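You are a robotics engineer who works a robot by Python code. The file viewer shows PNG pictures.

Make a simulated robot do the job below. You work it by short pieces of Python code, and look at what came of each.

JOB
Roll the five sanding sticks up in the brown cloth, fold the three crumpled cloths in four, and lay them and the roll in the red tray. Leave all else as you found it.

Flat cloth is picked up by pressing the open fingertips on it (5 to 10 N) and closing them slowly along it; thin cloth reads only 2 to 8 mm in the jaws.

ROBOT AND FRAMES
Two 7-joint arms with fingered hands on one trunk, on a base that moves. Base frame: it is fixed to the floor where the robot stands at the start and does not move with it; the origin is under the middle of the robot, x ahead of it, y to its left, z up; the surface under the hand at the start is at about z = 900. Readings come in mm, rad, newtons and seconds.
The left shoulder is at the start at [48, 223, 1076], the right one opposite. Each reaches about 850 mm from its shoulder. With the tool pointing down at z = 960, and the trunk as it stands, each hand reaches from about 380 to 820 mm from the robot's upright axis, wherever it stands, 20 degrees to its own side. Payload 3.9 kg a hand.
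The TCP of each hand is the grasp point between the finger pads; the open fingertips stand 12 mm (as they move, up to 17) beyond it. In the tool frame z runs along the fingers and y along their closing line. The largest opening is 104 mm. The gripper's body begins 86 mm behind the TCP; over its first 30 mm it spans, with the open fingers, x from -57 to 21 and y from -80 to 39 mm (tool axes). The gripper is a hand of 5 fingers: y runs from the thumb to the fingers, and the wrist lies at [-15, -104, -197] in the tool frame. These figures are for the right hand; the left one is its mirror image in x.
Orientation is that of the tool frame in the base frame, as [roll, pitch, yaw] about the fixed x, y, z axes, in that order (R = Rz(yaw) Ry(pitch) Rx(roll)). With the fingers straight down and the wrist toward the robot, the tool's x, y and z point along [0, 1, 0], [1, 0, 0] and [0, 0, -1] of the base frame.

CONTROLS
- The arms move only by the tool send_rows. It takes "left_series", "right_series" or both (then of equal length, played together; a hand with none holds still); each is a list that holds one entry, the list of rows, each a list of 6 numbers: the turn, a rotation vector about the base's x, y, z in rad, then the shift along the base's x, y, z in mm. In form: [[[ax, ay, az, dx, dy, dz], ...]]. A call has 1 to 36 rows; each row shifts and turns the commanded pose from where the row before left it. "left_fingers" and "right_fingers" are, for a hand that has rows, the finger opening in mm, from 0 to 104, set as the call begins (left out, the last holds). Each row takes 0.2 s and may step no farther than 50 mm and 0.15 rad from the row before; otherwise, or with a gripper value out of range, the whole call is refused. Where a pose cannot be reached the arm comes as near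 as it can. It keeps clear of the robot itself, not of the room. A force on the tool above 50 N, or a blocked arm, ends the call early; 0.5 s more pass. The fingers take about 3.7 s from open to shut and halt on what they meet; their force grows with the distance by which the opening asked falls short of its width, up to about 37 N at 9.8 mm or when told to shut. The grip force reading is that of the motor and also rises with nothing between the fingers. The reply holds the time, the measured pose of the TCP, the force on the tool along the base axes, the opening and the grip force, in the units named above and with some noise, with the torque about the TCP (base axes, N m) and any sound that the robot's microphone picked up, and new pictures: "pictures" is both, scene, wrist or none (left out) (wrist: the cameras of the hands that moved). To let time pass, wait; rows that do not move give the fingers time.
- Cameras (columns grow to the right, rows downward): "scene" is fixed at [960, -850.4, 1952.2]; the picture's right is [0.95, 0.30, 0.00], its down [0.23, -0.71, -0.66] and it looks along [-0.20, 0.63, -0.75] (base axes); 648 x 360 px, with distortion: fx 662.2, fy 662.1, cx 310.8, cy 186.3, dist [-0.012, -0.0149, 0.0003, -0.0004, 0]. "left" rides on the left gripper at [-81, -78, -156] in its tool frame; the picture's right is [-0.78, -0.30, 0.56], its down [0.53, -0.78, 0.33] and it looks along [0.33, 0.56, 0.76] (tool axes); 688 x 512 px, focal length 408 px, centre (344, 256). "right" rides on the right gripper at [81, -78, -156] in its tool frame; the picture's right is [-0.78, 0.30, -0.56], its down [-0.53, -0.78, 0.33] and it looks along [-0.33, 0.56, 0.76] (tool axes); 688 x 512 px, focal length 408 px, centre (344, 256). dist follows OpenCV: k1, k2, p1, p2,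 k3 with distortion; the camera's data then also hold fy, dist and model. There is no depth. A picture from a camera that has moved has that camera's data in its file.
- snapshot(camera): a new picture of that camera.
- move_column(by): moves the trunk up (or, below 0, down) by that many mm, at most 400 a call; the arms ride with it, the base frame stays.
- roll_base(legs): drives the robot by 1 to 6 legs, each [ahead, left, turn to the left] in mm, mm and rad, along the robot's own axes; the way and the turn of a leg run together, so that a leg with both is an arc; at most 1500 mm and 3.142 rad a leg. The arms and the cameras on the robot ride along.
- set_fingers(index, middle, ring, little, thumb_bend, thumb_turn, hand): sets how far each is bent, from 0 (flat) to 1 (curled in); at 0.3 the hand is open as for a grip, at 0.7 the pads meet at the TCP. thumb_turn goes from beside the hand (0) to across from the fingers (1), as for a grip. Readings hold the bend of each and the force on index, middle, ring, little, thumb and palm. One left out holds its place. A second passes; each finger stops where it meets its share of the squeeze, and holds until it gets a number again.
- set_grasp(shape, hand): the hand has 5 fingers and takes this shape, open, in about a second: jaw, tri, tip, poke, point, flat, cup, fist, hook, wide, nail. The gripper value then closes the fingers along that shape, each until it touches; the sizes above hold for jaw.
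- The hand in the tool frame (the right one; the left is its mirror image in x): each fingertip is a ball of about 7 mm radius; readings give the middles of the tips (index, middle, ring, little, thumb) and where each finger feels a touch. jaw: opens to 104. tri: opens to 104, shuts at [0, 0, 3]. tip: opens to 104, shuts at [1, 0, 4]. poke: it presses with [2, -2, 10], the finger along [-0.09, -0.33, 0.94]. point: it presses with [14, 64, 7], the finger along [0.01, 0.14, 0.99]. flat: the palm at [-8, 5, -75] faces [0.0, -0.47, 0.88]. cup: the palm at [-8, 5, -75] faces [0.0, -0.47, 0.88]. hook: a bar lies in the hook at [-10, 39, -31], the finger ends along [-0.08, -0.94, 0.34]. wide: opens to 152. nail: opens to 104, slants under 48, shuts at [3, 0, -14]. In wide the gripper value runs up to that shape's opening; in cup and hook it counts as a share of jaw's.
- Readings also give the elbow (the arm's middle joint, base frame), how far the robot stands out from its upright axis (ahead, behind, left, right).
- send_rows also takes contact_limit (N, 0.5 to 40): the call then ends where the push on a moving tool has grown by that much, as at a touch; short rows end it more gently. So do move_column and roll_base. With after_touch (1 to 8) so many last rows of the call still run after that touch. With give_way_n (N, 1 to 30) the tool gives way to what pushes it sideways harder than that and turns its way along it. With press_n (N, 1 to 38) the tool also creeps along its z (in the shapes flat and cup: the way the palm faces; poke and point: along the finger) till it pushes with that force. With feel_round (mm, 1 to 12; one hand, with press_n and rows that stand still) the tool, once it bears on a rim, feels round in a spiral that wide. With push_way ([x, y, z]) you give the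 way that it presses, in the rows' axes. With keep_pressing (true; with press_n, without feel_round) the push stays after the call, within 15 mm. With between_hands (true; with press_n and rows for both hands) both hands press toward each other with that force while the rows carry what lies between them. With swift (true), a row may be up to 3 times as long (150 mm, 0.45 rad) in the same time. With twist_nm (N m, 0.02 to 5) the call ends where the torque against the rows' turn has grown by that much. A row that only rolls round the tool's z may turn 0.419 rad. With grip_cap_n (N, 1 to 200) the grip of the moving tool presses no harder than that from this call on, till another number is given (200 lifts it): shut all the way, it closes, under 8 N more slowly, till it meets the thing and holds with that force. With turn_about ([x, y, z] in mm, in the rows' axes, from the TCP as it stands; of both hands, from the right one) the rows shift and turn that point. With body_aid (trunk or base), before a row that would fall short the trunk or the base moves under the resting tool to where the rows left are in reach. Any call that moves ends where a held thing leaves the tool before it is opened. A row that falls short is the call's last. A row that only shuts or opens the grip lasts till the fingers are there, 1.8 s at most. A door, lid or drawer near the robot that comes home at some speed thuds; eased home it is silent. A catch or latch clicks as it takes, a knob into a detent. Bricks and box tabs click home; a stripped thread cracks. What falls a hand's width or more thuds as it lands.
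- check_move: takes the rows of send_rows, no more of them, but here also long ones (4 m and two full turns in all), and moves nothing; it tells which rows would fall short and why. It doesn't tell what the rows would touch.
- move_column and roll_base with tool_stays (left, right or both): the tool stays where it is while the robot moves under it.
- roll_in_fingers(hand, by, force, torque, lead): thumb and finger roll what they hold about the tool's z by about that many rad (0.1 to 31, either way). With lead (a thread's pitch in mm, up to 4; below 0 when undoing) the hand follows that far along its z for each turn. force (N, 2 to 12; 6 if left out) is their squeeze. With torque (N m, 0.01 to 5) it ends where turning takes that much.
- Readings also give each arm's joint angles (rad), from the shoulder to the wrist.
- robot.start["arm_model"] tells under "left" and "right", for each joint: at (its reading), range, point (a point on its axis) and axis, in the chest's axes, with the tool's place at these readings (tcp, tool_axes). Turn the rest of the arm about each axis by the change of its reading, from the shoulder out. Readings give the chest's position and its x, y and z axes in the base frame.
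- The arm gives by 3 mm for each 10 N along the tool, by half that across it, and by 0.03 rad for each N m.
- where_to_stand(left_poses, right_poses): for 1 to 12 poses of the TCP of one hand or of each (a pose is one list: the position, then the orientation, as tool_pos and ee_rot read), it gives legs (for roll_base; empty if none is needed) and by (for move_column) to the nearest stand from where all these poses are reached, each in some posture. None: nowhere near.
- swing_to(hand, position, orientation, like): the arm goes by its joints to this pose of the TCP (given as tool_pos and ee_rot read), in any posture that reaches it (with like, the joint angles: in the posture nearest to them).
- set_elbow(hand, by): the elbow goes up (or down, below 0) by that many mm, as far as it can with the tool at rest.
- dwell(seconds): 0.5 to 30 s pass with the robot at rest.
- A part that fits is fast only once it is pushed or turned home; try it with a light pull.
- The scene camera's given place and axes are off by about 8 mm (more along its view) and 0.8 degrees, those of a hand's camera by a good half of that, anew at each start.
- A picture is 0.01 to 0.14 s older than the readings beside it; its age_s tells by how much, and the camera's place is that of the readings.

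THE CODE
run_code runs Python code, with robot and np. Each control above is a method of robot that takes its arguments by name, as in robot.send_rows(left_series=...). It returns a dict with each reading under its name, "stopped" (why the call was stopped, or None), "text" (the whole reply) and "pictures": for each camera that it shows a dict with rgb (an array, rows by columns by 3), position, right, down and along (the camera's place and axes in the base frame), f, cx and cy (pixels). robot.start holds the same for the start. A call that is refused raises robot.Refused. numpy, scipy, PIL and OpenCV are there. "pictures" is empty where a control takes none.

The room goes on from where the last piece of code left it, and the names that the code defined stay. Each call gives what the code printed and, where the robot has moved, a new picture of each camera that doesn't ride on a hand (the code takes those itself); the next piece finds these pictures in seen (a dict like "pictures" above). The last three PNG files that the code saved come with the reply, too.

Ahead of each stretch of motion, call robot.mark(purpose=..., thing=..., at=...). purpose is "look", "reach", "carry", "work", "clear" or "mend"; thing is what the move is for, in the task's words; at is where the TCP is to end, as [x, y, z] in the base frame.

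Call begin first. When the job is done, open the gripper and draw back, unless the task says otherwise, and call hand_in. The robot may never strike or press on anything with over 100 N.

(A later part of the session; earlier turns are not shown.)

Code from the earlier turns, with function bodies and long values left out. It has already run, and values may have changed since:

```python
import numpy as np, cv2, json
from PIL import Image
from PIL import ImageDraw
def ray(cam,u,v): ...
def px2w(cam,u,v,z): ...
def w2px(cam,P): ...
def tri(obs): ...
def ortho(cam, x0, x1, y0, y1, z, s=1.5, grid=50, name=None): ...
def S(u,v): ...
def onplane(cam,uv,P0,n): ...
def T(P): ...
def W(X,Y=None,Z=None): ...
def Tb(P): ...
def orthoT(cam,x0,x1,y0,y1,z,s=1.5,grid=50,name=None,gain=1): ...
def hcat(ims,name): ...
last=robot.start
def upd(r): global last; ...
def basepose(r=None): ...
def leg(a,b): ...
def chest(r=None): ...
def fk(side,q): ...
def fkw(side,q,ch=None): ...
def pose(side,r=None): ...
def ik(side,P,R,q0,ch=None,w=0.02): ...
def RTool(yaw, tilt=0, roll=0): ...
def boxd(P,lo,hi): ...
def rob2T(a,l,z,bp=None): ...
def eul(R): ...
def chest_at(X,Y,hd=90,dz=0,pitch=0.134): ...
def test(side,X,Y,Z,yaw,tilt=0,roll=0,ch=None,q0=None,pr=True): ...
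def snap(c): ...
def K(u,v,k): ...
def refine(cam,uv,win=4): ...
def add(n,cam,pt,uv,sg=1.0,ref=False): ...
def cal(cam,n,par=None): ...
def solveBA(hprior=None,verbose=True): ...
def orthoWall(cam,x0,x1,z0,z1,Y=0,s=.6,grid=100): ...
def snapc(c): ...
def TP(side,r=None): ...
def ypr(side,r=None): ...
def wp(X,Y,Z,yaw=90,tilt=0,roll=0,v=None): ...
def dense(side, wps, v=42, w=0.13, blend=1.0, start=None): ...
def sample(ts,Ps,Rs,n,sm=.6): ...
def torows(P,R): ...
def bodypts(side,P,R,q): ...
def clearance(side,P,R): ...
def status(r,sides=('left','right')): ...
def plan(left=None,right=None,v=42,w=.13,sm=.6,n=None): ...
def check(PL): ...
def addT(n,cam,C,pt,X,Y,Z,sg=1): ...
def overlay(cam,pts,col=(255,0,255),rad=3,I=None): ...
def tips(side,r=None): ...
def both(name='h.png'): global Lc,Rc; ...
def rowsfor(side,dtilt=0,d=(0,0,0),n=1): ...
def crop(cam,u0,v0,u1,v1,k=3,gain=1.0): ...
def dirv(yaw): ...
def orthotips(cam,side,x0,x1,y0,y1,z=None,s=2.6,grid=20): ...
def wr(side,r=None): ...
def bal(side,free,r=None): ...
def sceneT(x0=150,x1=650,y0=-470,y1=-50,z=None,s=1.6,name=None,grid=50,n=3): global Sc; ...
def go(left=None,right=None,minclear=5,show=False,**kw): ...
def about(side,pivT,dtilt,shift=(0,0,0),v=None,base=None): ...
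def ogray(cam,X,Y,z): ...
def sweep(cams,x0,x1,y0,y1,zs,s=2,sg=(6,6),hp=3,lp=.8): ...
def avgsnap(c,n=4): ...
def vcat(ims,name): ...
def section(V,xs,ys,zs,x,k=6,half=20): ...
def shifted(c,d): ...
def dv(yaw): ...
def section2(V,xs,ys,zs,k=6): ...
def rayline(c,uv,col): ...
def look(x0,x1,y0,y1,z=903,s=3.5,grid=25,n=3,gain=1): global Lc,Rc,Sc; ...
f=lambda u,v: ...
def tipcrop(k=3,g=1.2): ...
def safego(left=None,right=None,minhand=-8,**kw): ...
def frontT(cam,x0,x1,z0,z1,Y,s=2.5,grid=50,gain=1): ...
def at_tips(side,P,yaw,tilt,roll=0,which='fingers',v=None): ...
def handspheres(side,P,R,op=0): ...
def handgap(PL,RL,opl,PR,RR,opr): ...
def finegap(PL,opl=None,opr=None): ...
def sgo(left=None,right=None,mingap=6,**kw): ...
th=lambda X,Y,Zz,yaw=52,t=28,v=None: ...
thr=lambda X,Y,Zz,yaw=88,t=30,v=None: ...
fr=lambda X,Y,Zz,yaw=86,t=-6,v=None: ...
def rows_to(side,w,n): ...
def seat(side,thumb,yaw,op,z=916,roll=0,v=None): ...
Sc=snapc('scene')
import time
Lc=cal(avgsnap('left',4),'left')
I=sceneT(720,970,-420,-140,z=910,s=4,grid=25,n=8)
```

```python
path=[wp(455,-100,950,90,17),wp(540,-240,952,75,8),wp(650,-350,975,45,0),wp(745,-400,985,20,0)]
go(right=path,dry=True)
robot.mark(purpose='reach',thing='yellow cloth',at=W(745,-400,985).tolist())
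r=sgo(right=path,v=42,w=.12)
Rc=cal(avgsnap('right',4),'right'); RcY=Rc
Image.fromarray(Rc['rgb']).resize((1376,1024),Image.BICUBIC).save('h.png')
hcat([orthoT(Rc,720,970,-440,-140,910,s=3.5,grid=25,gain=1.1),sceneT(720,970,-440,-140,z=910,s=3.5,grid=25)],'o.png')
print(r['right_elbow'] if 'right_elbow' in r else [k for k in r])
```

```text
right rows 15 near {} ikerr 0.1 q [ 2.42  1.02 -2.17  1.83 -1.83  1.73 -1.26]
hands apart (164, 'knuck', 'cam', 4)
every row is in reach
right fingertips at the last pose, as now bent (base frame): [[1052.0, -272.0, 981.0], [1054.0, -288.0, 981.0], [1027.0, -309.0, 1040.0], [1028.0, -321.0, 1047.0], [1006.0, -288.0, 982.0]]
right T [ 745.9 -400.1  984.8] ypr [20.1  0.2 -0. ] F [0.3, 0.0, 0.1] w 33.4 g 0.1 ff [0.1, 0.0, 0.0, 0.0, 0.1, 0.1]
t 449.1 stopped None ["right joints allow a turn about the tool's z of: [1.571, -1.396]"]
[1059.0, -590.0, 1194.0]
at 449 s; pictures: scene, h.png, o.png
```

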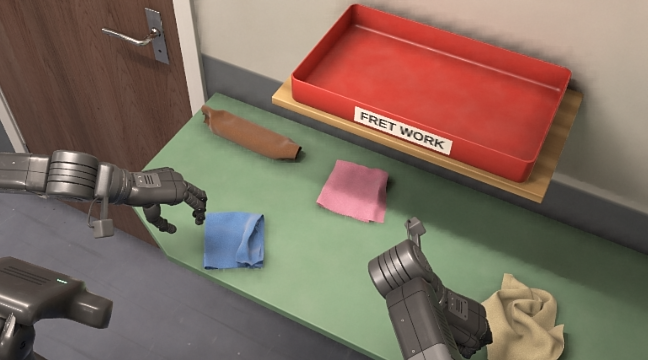

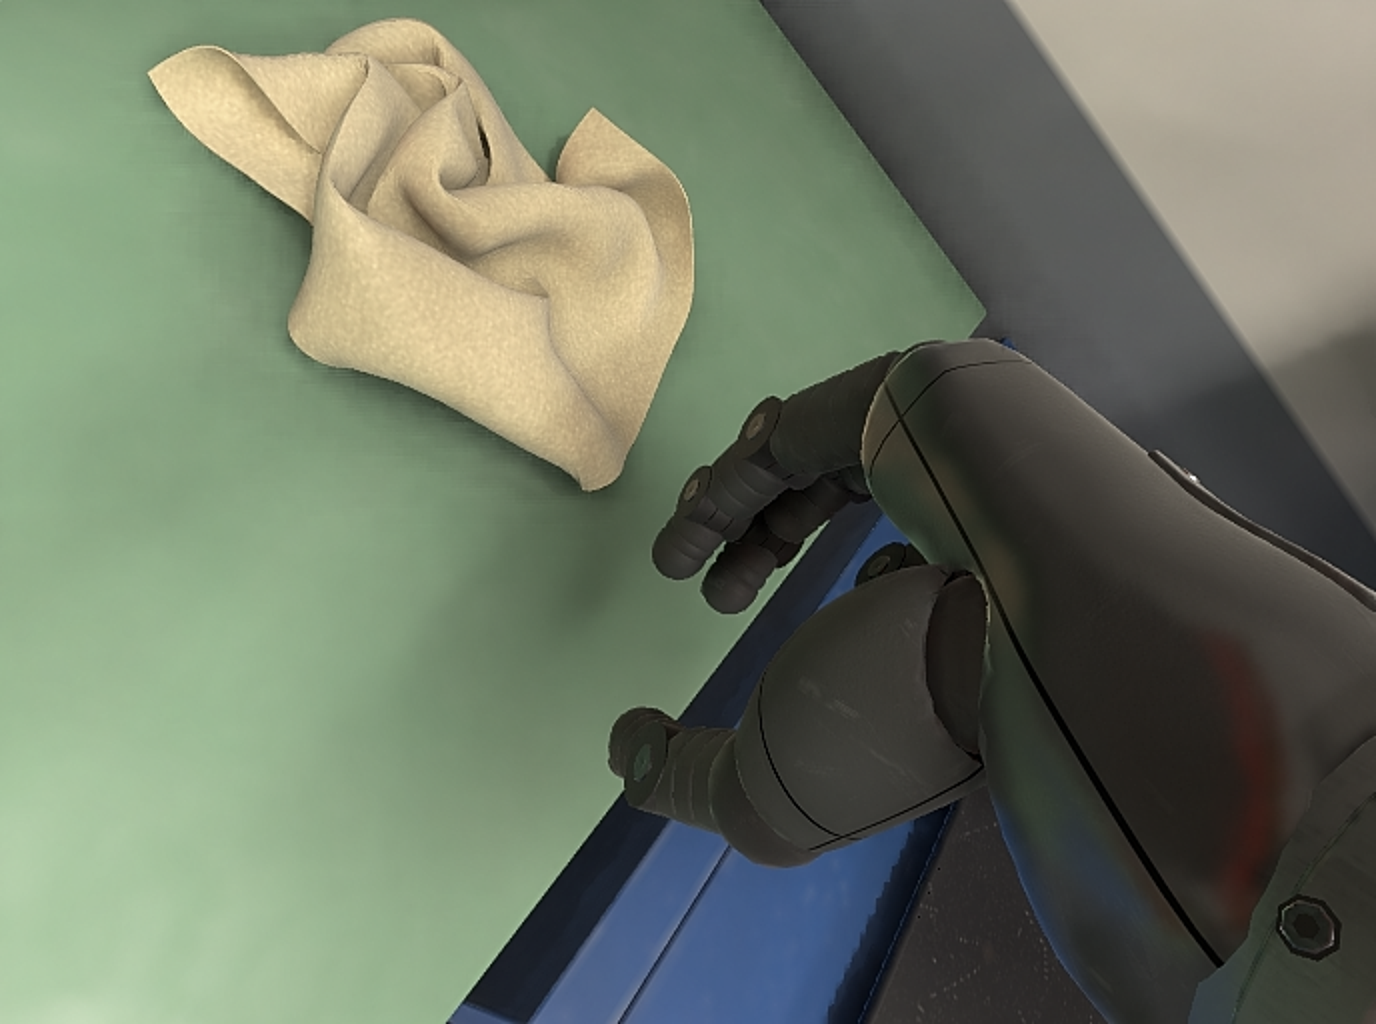

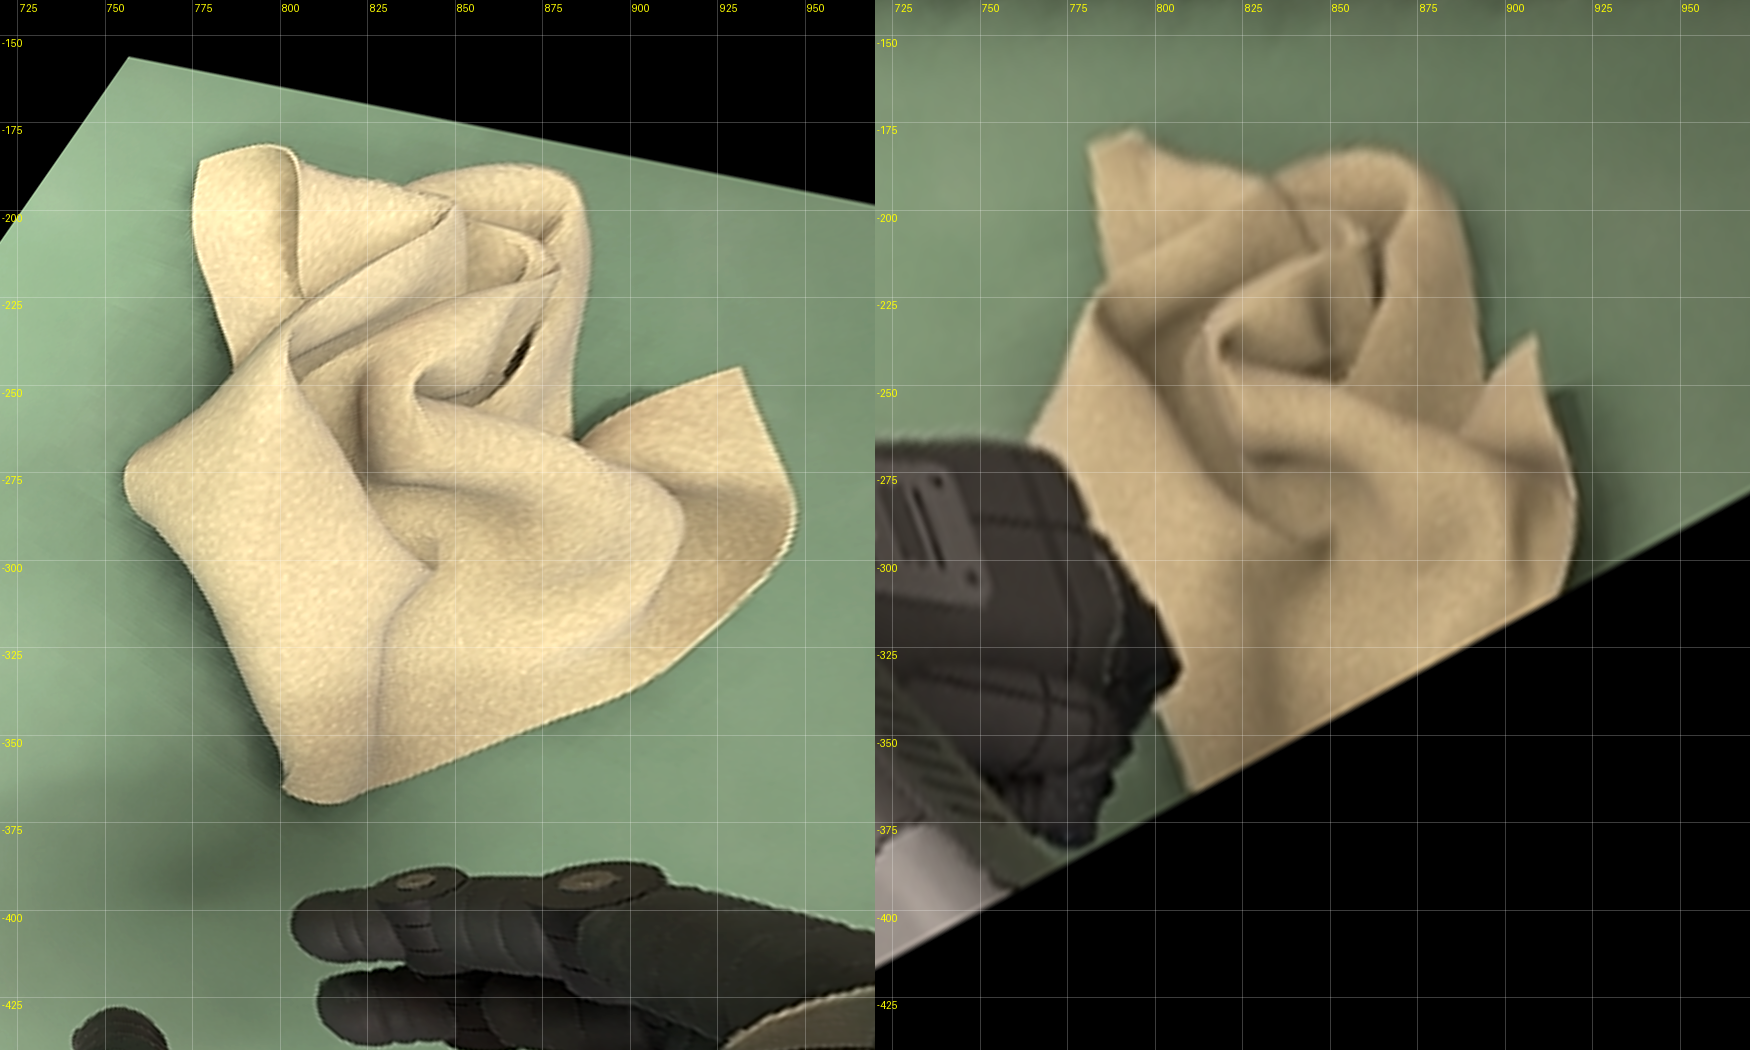

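```python
cs=[snapc('scene') for _ in range(8)]; Sc=cs[0]; Sc['rgb']=np.mean([a['rgb'] for a in cs],0).astype(np.uint8)
for nm,a,b in [('B',(297,54),(563.8,324.2)),('A',(74,36.5),(504.2,273.0)),('bend',(346,110),(564.2,345)),('notch',(278,91),(554.2,327)),('peak',(167,88),(497.5,291)),('eye',(274,147),(523,336))]:
    P,res=tri([(RcY,*a),(Sc,*b)]); print(nm,Tb(P).round(1),np.round(res,1))
hcat([crop(RcY,250,30,370,190,6,1.0),crop(Sc,535,305,580,360,17,1.1)],'c.png')
```

```text
B [ 906.3 -253.9  932. ] [2. 2.]
A [ 781.7 -179.8  904.1] [1.9 1.9]
bend [ 913.6 -304.5  936.5] [9.1 9.1]
notch [ 893.2 -258.6  909. ] [8. 8.]
peak [ 783.  -250.3  942.5] [0.7 0.7]
eye [ 850.  -298.2  908.8] [4.5 4.5]
at 449 s; pictures: c.png
```

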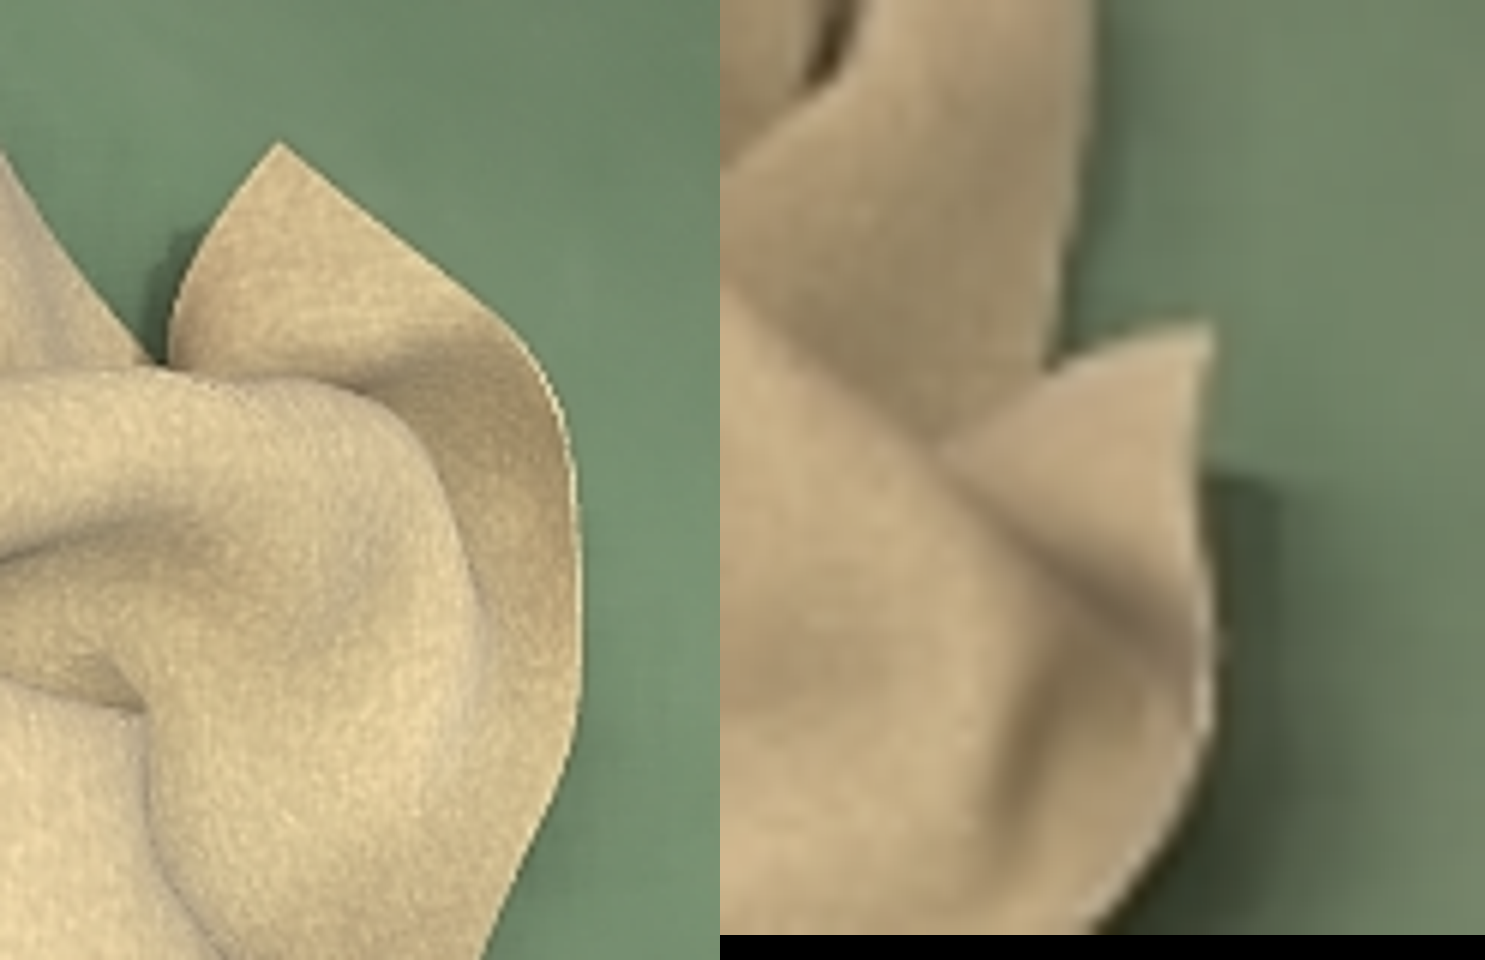

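```python
path=[wp(850,-320,980,17),wp(916,-263,965,15),wp(918.5,-261.7,945,15)]
go(right=path,dry=True)
robot.mark(purpose='reach',thing='yellow cloth',at=W(918.5,-261.7,927).tolist())
r=sgo(right=path,v=40,w=.12)
Rc=cal(avgsnap('right',4),'right')
crop(Rc,200,200,460,460,4,1.15).save('c.png')
print(Tb(tips('right')).round(1))
print(w2px(Rc,W(906.3,-253.9,932)))
```

```text
right rows 8 near {'shelf': (22, 'wrist', 6), 'trayF': (36, 'wrist', 6)} ikerr 0.0 q [ 2.03  0.75 -2.15  0.73 -1.77  1.32 -1.83]
hands apart (350, 'knuck', 'wrist', 0)
every row is in reach
right fingertips at the last pose, as now bent (base frame): [[1248.0, -170.0, 941.0], [1249.0, -186.0, 941.0], [1220.0, -205.0, 1000.0], [1220.0, -217.0, 1007.0], [1201.0, -181.0, 942.0]]
right T [ 918.4 -261.2  945. ] ypr [15.1 -0.2  0.1] F [0.0, 0.3, 0.3] w 33.4 g 0.1 ff [0.1, 0.1, 0.1, 0.1, 0.0, 0.0]
t 451.3 stopped None ["right joints allow a turn about the tool's z of: [0.175, -0.873]"]
[[ 938.1 -247.2  941.1]
 [ 942.9 -262.9  941.5]
 [ 919.2 -287.5 1000.4]
 [ 921.  -299.3 1006.8]
 [ 895.6 -267.8  942. ]]
[299.27054493 322.28888605]
at 451 s; pictures: scene, c.png
```

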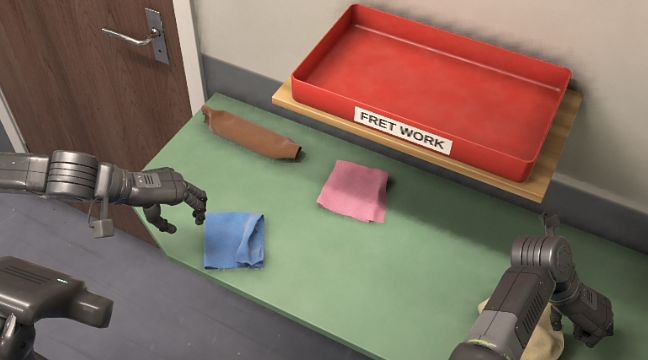

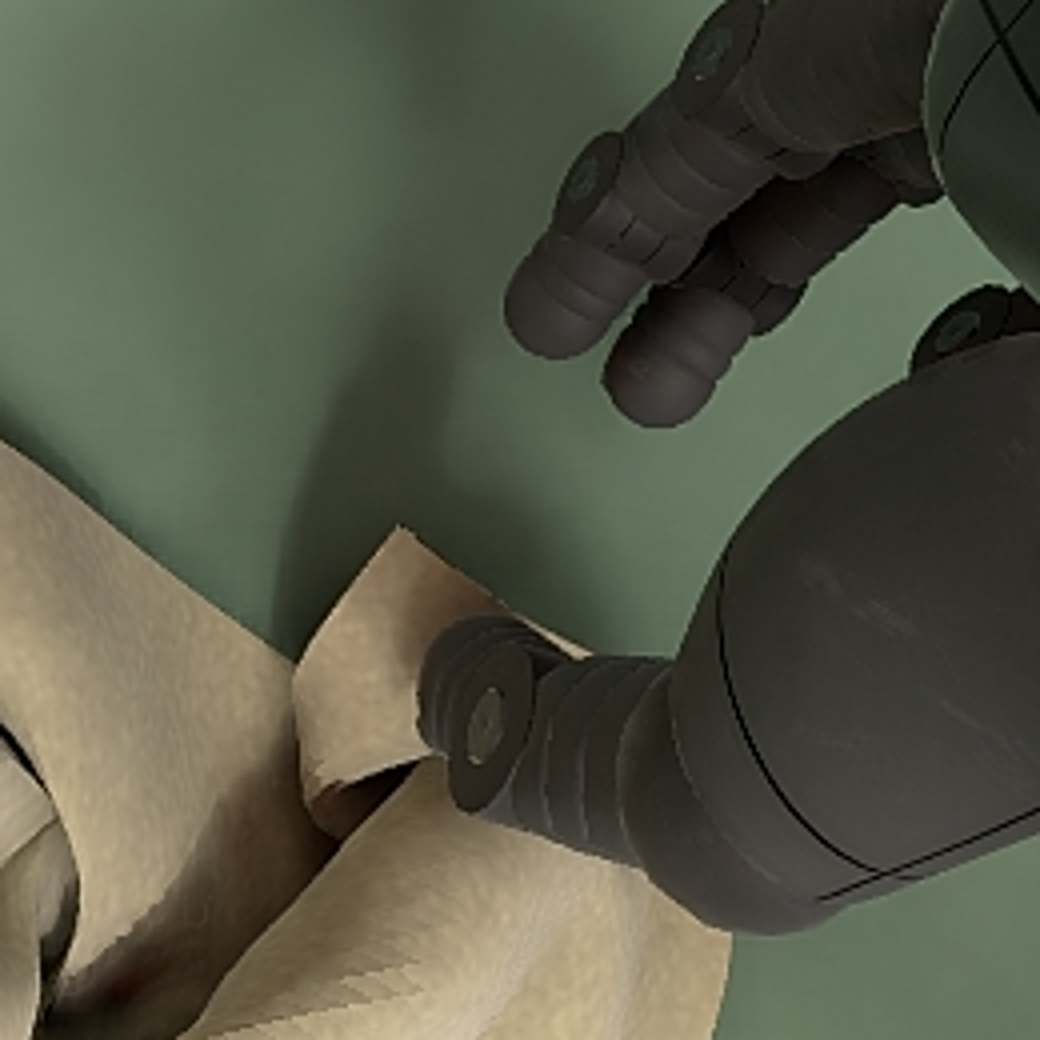

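```python
P,res=tri([(RcY,297,54),(Rc,299.7,330.8)]); print(Tb(P).round(1),res)
P,res=tri([(RcY,297,54),(Rc,299.7,330.8),(Sc,563.8,324.2)]); print(Tb(P).round(1),res)
for z in (905,910,915,920,925): print(z,[Tb(px2w(Rc,u,v,z)).round()[:2] for u,v in [(273,367),(277,398),(303,391),(310,389),(346,364)]])
```

```text
[ 902.9 -256.5  933.2] [np.float64(0.22188855790728085), np.float64(0.22188855790723758)]
[ 904.4 -255.5  933.5] [np.float64(1.3634236859062936), np.float64(1.9210773670396355), np.float64(3.098964958902322)]
905 [array([ 891., -264.]), array([ 881., -276.]), array([ 893., -286.]), array([ 896., -288.]), array([ 922., -298.])]
910 [array([ 889., -263.]), array([ 879., -274.]), array([ 891., -284.]), array([ 894., -286.]), array([ 919., -296.])]
915 [array([ 888., -262.]), array([ 878., -273.]), array([ 889., -282.]), array([ 892., -284.]), array([ 917., -294.])]
920 [array([ 886., -260.]), array([ 876., -271.]), array([ 887., -280.]), array([ 890., -282.]), array([ 914., -292.])]
925 [array([ 884., -259.]), array([ 875., -269.]), array([ 885., -278.]), array([ 888., -280.]), array([ 912., -289.])]
at 451 s; pictures: none, as the robot has not moved
```

```python
r=sgo(right=[wp(916,-263,927,15)],v=12,n=3,quiet=True)
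r=upd(robot.send_rows(right_series=[rowsfor('right',0,-15*dv(15),7)+[[0.]*6]*2],right_fingers=0,grip_cap_n=22)); status(r,['right'])
Rc=cal(avgsnap('right',4),'right')
crop(Rc,200,200,460,460,4,1.15).save('c.png')
```

```text
right T [ 901.5 -267.   926.4] ypr [15.1 -0.1 -0.3] F [0.2, 0.2, 0.1] w 0.0 g 21.9 ff [0.0, 0.1, 0.1, 0.0, 0.1, 0.0]
t 454.6 stopped None ["right joints allow a turn about the tool's z of: [0.349, -1.047]"]
at 455 s; pictures: scene, c.png
```

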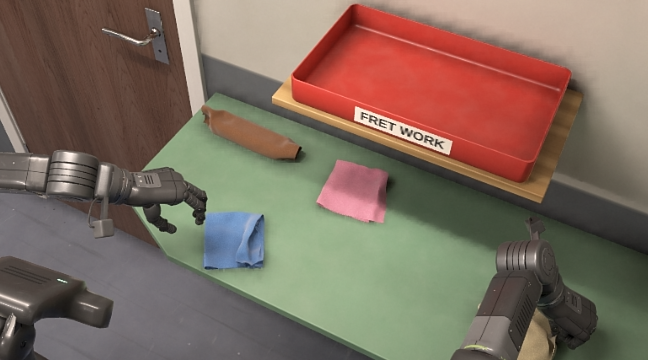

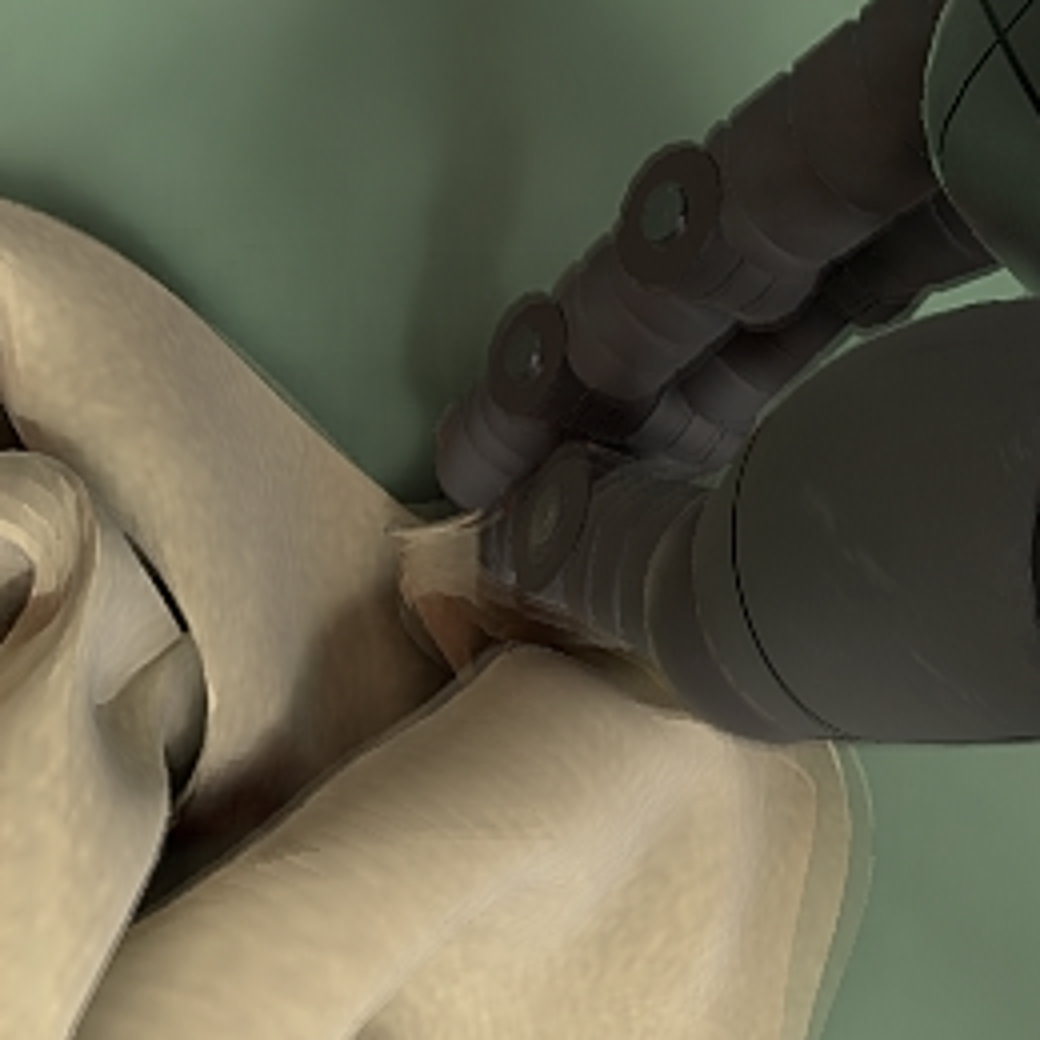

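```python
path=[wp(900,-285,945,16),wp(885,-335,985,20,3),wp(850,-365,1040,25,8)]
go(right=path,dry=True)
robot.mark(purpose='work',thing='yellow cloth',at=W(850,-365,1040).tolist())
r=sgo(right=path,v=32,w=.12)
Rc=snapc('right');Rc=snapc('right')
Image.fromarray(Rc['rgb']).resize((1376,1024),Image.BICUBIC).save('h.png')
```

```text
right rows 6 near {'shelf': (28, 'cam', 4), 'trayF': (34, 'cam', 4)} ikerr 0.0 q [ 2.43  1.1  -2.11  1.6  -2.04  1.65 -1.65]
hands apart (437, 'body', 'wrist', 5)
every row is in reach
right fingertips at the last pose, as now bent (base frame): [[1138.0, -259.0, 1038.0], [1142.0, -276.0, 1036.0], [1130.0, -297.0, 1103.0], [1131.0, -308.0, 1108.0], [1136.0, -269.0, 1038.0]]
right T [ 850.2 -365.3 1041.2] ypr [24.9  8.2  0.1] F [0.2, 0.0, -0.2] w 0.0 g 22.4 ff [0.0, 0.0, 0.0, 0.1, 0.1, 0.0]
t 457.4 stopped None ["right joints allow a turn about the tool's z of: [1.396, -1.047]"]
at 457 s; pictures: scene, h.png
```

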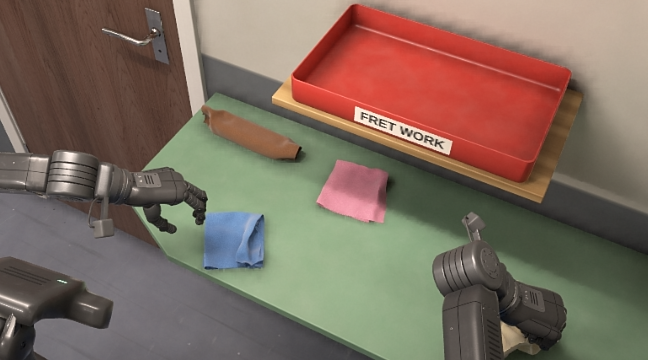

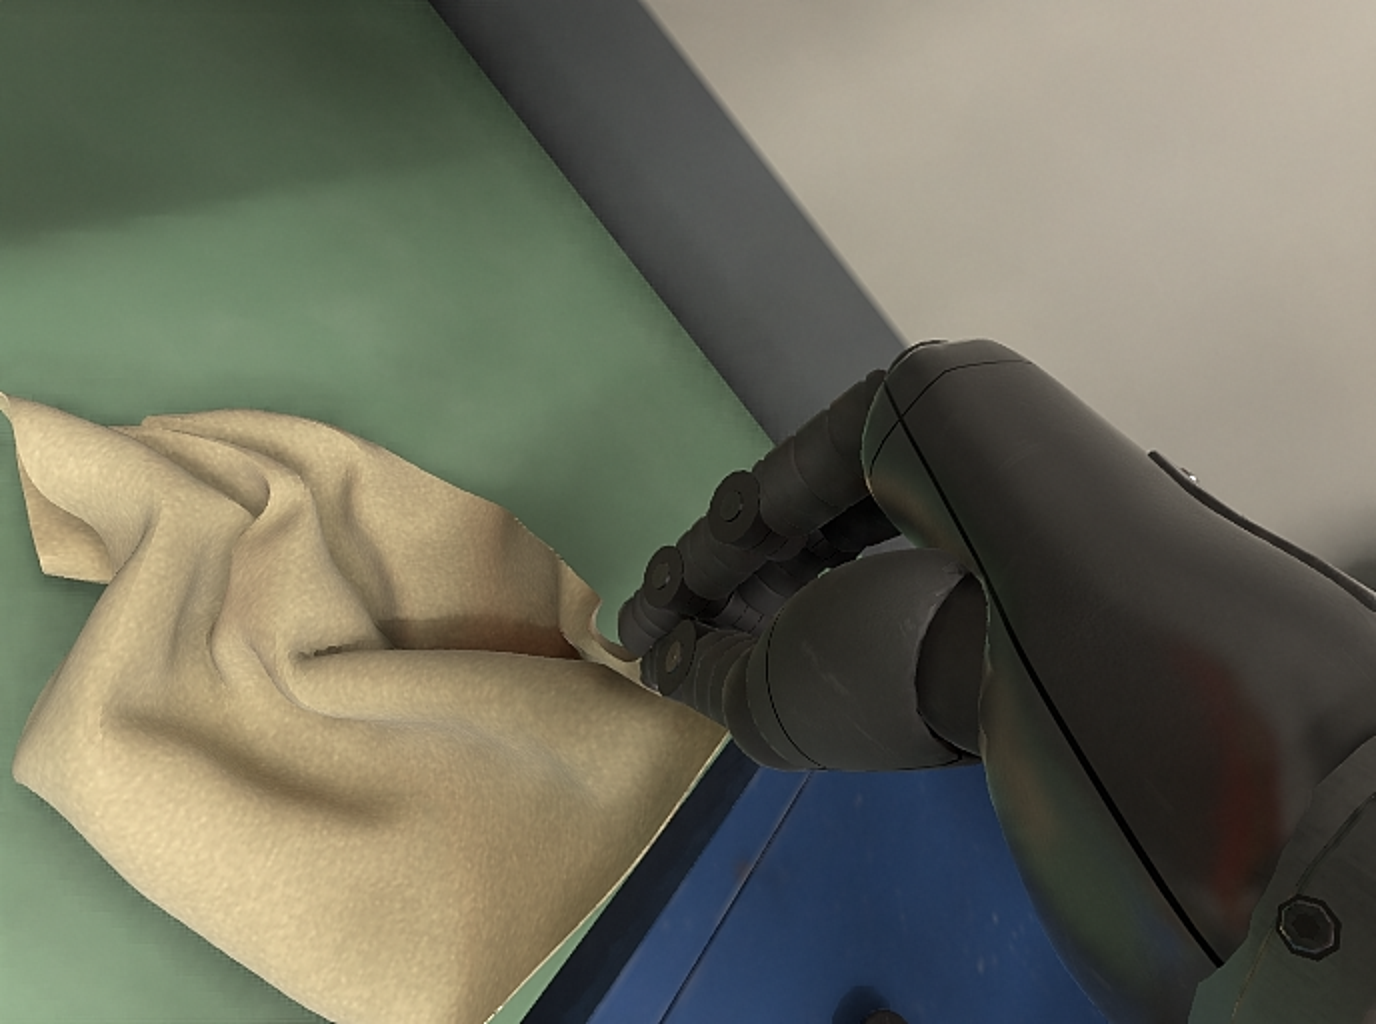

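```python
pathR=[wp(770,-385,1130,32,16),wp(680,-385,1220,45,26),wp(610,-380,1285,55,35)]
for L in [(380,-430,1050,40,35),(370,-440,1060,40,25),(390,-420,1050,35,30)]:
    print(L); go(left=[wp(*L)],right=pathR,dry=True)
```

```text
(380, -430, 1050, 40, 35)
left rows 11 near {} ikerr 0.0 q [ 1.77  0.7  -1.38  2.2  -2.33  0.8  -2.15]
right rows 11 near {'trayF': (37, 'cam', 1)} ikerr 0.0 q [ 2.75  0.69 -1.89  1.78 -2.    1.73 -1.75]
hands apart (196, 'body', 'cam', 10)
every row is in reach
left fingertips at the last pose, as now bent (base frame): [[687.0, -242.0, 1061.0], [679.0, -226.0, 1061.0], [619.0, -241.0, 1091.0], [609.0, -234.0, 1096.0], [647.0, -254.0, 1033.0]]
right fingertips at the last pose, as now bent (base frame): [[895.0, -230.0, 1283.0], [909.0, -242.0, 1281.0], [888.0, -285.0, 1337.0], [894.0, -297.0, 1339.0], [900.0, -238.0, 1281.0]]
(370, -440, 1060, 40, 25)
left rows 11 near {} ikerr 0.0 q [ 1.92  0.67 -1.4   2.14 -2.    0.89 -2.29]
right rows 11 near {'trayF': (37, 'cam', 1)} ikerr 0.0 q [ 2.75  0.69 -1.89  1.78 -2.    1.73 -1.75]
hands apart (177, 'body', 'cam', 9)
every row is in reach
left fingertips at the last pose, as now bent (base frame): [[677.0, -249.0, 1066.0], [668.0, -233.0, 1066.0], [614.0, -245.0, 1107.0], [605.0, -237.0, 1113.0], [633.0, -263.0, 1047.0]]
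right fingertips at the last pose, as now bent (base frame): [[895.0, -230.0, 1283.0], [909.0, -242.0, 1281.0], [888.0, -285.0, 1337.0], [894.0, -297.0, 1339.0], [900.0, -238.0, 1281.0]]
(390, -420, 1050, 35, 30)
left rows 11 near {} ikerr 0.0 q [ 1.83  0.65 -1.41  2.07 -2.06  0.73 -2.39]
right rows 11 near {'trayF': (37, 'cam', 1)} ikerr 0.0 q [ 2.75  0.69 -1.89  1.78 -2.    1.73 -1.75]
hands apart (184, 'body', 'cam', 10)
every row is in reach
left fingertips at the last pose, as now bent (base frame): [[700.0, -235.0, 1059.0], [693.0, -219.0, 1058.0], [635.0, -227.0, 1094.0], [626.0, -219.0, 1099.0], [657.0, -245.0, 1035.0]]
right fingertips at the last pose, as now bent (base frame): [[895.0, -230.0, 1283.0], [909.0, -242.0, 1281.0], [888.0, -285.0, 1337.0], [894.0, -297.0, 1339.0], [900.0, -238.0, 1281.0]]
at 457 s; pictures: scene
```

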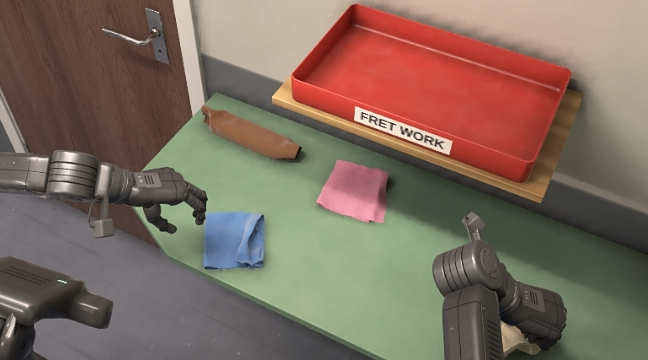

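```python
robot.mark(purpose='work',thing='yellow cloth',at=W(610,-380,1285).tolist())
r=sgo(left=[wp(390,-420,1050,38,32)],right=pathR,v=34,w=.12)
time.sleep(1.0)
both(); both()
```

```text
left T [ 388.  -419.8 1050.4] ypr [38.5 31.8 -0.2] F [-1.4, 0.6, -1.5] w 33.3 g 0.1 ff [0.0, 0.1, 0.0, 0.0, 0.1, 0.1]
right T [ 609.4 -379.4 1284.7] ypr [54.9 35.   0.1] F [0.3, 0.1, -0.4] w 0.0 g 22.1 ff [0.0, 0.0, 0.0, 0.1, 0.0, 0.0]
t 461.1 stopped None ["left joints allow a turn about the tool's z of: [0.349, -5.76]", "right joints allow a turn about the tool's z of: [1.571, -1.047]"]
at 464 s; pictures: scene, h.png
```

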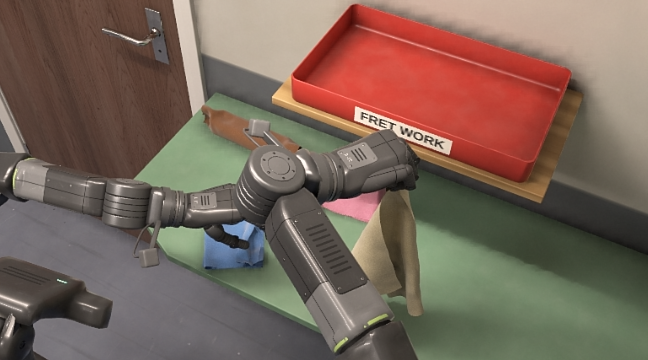

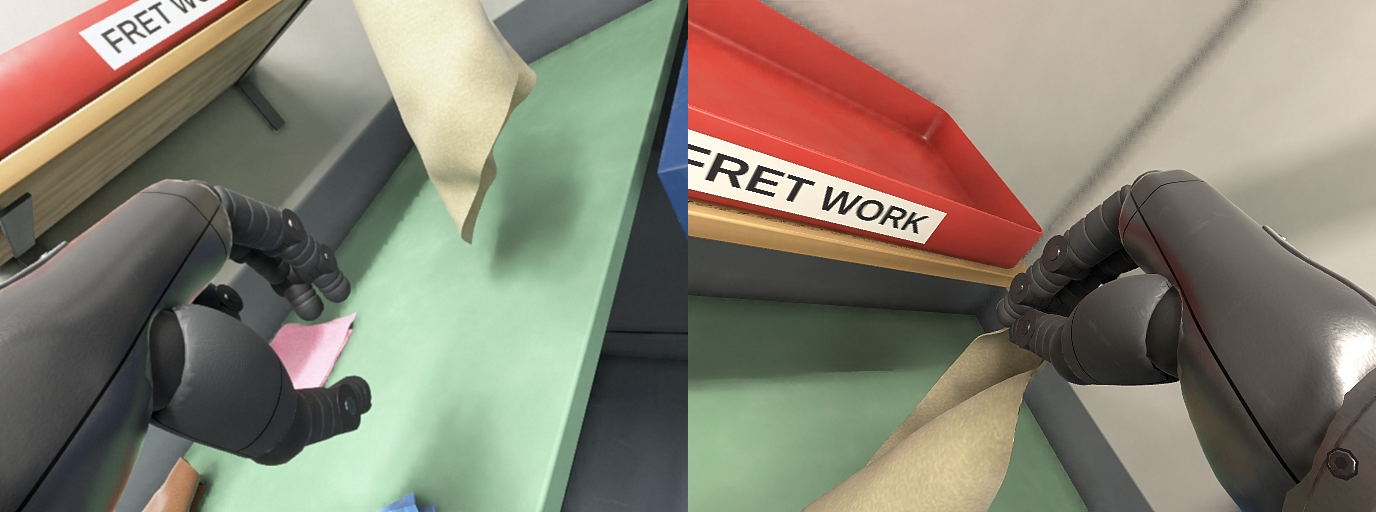

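```python
Lc=cal(avgsnap('left',4),'left'); Rc=cal(avgsnap('right',4),'right'); RcTray=Rc; LcTray=Lc
cs=[snapc('scene') for _ in range(6)]; Sc=cs[0]; Sc['rgb']=np.mean([a['rgb'] for a in cs],0).astype(np.uint8)
hcat([crop(Lc,340,0,560,260,3.6,1.0),crop(Sc,330,170,450,330,6,1.15)],'c.png')
crop(Rc,60,290,400,512,4,1.2).save('h.png')
print(Tb(np.array(Lc['position'])),Tb(np.array(Rc['position'])),Tb(np.array(Sc['position'])))
```

```text
[ 334.30695333 -573.97123969 1137.70965447] [ 452.08341619 -466.98866503 1369.8111396 ] [ 785.7884125  -971.63030404 1957.65204016]
at 465 s; pictures: c.png, h.png
```

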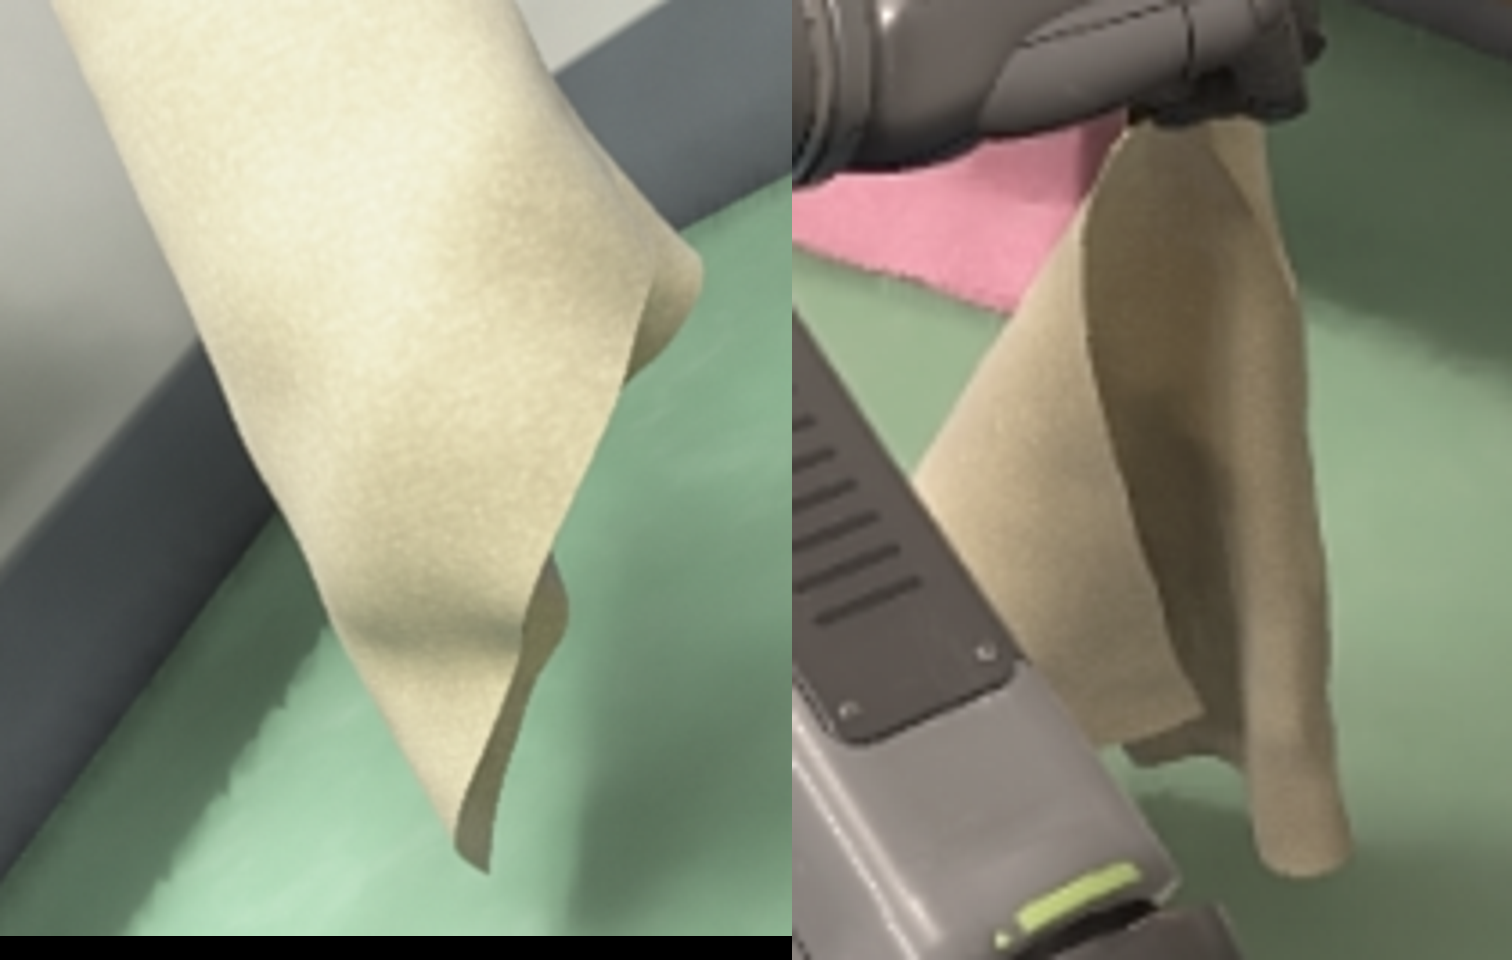

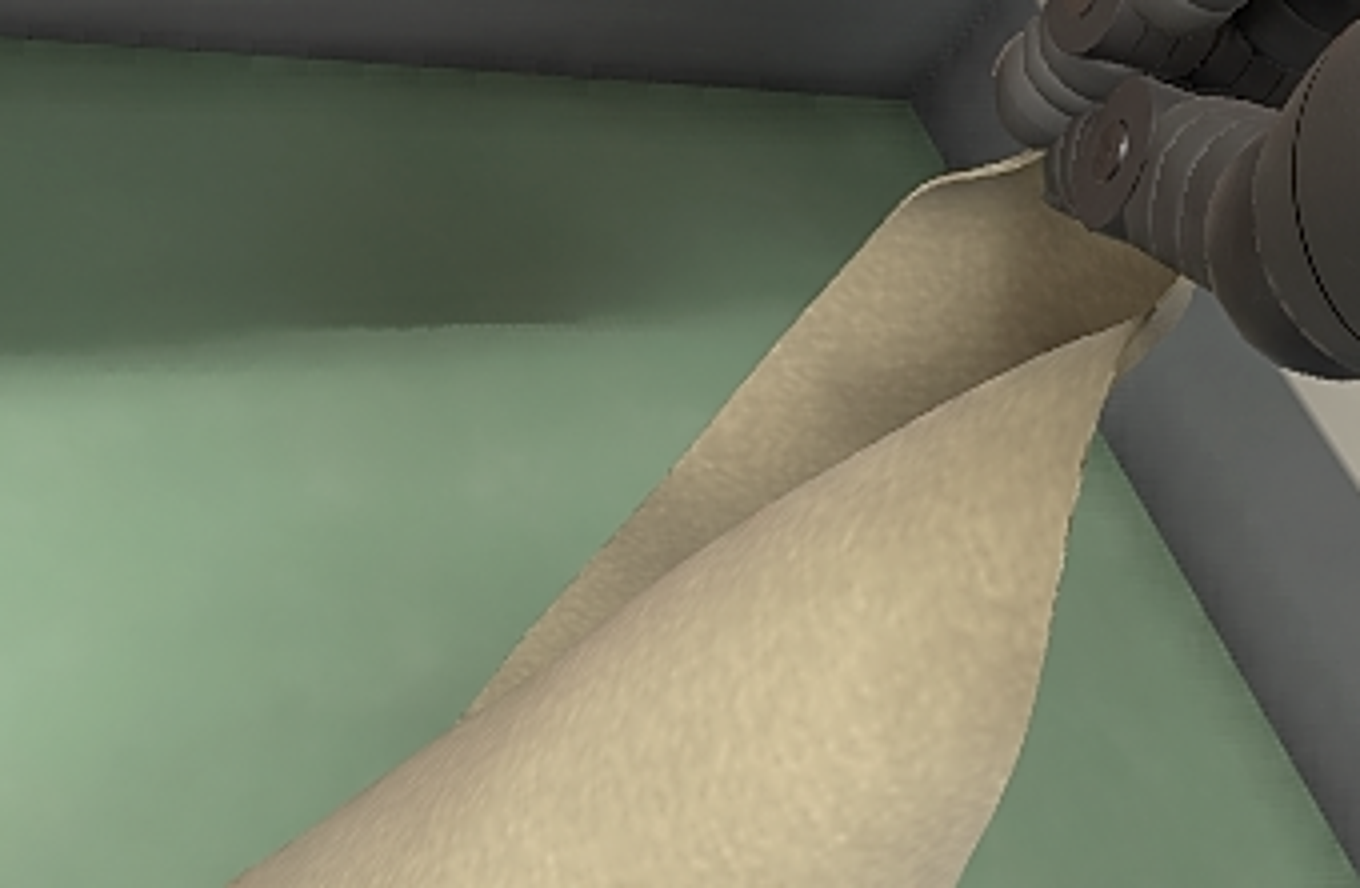

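```python
def L_(x,y): return (340+x/3.6-.36,y/3.6-.36)
def S_(x,y): return (330+(x-792)/6-.42,170+y/6-.42)
P,res=tri([(Lc,*L_(655,275)),(Sc,*S_(1203,712))]); print('C',Tb(P).round(1),res, np.linalg.norm(P-pose('right')[0]))
def match(camA,uvA,camB,poly):
    # point on polyline in camB that best meets the ray
    poly=np.array(poly,float); best=None
    for i in range(len(poly)-1):
        for t in np.linspace(0,1,40):
            q=poly[i]*(1-t)+poly[i+1]*t; P,res=tri([(camA,*uvA),(camB,*q)])
            if best is None or res[0]<best[0]: best=(res[0],Tb(P),q)
    return best
low=[L_(655,275),L_(625,385),L_(550,550),L_(522,630),L_(456,835)]
for p in [(1150,732),(1100,745)]: print('low',match(Sc,S_(*p),Lc,low))
up=[L_(655,275),L_(612,170),L_(555,78),L_(520,0)]
for p in [(1170,660),(1140,560),(1110,440)]: print('up',match(Sc,S_(*p),Lc,up))
P,res=tri([(Lc,*L_(700,262)),(Sc,*S_(1290,875))]); print('lobe',Tb(P).round(1),res)
P,res=tri([(Lc,*L_(490,875)),(Sc,*S_(1130,755))]); print('tip?',Tb(P).round(1),res)
crop(Lc,480,20,560,130,10,0.6).save('c.png')
```

```text
C [ 644.8 -411.  1044.8] [np.float64(14.158852678079844), np.float64(14.158852678079867)] 244.513550952443
low (np.float64(0.06154331265839201), array([ 618.73278019, -364.29745419,  975.53473737]), array([482.28957265, 181.9405698 ]))
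low (np.float64(0.02513291212584512), array([ 612.69787882, -391.30930823, 1001.99454831]), array([492.21834758, 152.98757835]))
up (np.float64(4.502327021369629), array([ 637.72525058, -425.43335793, 1101.65414302]), array([ 4.84084444e+02, -3.60000000e-01]))
up (np.float64(16.627194950224304), array([ 624.99278508, -420.58920787, 1109.85517243]), array([ 4.84084444e+02, -3.60000000e-01]))
up (np.float64(31.305828287492616), array([ 611.03630535, -414.54405223, 1120.25904895]), array([ 4.84084444e+02, -3.60000000e-01]))
lobe [ 678.1 -417.7 1025.4] [np.float64(0.1322686637009628), np.float64(0.1322686637010245)]
tip? [ 605.3 -334.2  917.9] [np.float64(4.381597567070052), np.float64(4.381597567070037)]
at 465 s; pictures: c.png
```

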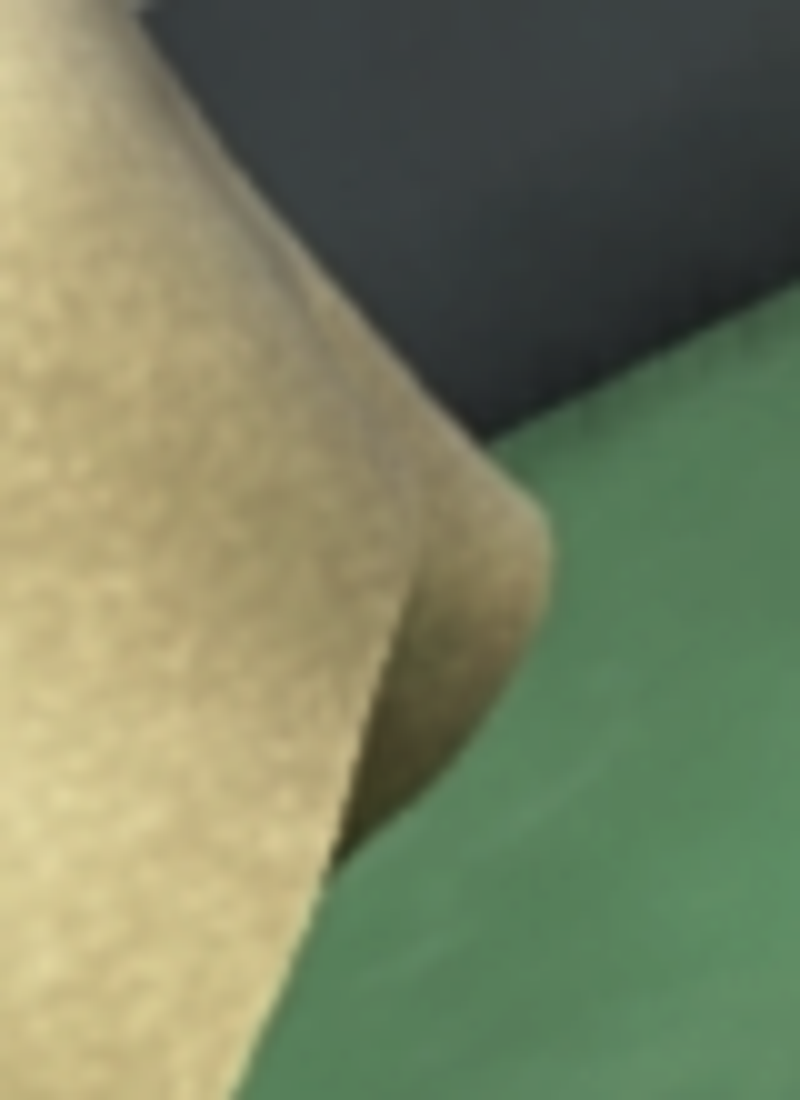

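```python
Lc=cal(avgsnap('left',6),'left')
cs=[snapc('scene') for _ in range(10)]; Sc=cs[0]; Sc['rgb']=np.mean([a['rgb'] for a in cs],0).astype(np.uint8)
A=crop(Lc,340,0,560,260,3.6,0.7); Bm=crop(Sc,330,170,450,330,6,1.3)
d=ImageDraw.Draw(A); d2=ImageDraw.Draw(Bm)
pr=pose('right')[0]
for z in range(980,1101,20):
    P=px2w(Sc,*S_(1203,712),z); u,v=w2px(Lc,P); x,y=(u+.36-340)*3.6,(v+.36)*3.6
    d.ellipse([x-3,y-3,x+3,y+3],fill='red'); d.text((x+5,y),f'{z} {np.linalg.norm(P-pr):.0f}',fill='red')
o=np.array(Lc['position']); dr=ray(Lc,*L_(655,275))
for t in range(260,441,20):
    P=o+dr*t; u,v=w2px(Sc,P); x,y=(u+.42-330)*6,(v+.42-170)*6
    d2.ellipse([x-3,y-3,x+3,y+3],fill='red'); d2.text((x+5,y),f'{t} {np.linalg.norm(P-pr):.0f}',fill='red'); print(t,Tb(P).round())
hcat([A,Bm],'c.png')
```

```text
260 [ 559. -465. 1066.]
280 [ 576. -457. 1060.]
300 [ 594. -449. 1054.]
320 [ 611. -440. 1049.]
340 [ 628. -432. 1043.]
360 [ 646. -423. 1038.]
380 [ 663. -415. 1032.]
400 [ 680. -407. 1027.]
420 [ 698. -398. 1021.]
440 [ 715. -390. 1016.]
at 465 s; pictures: c.png
```

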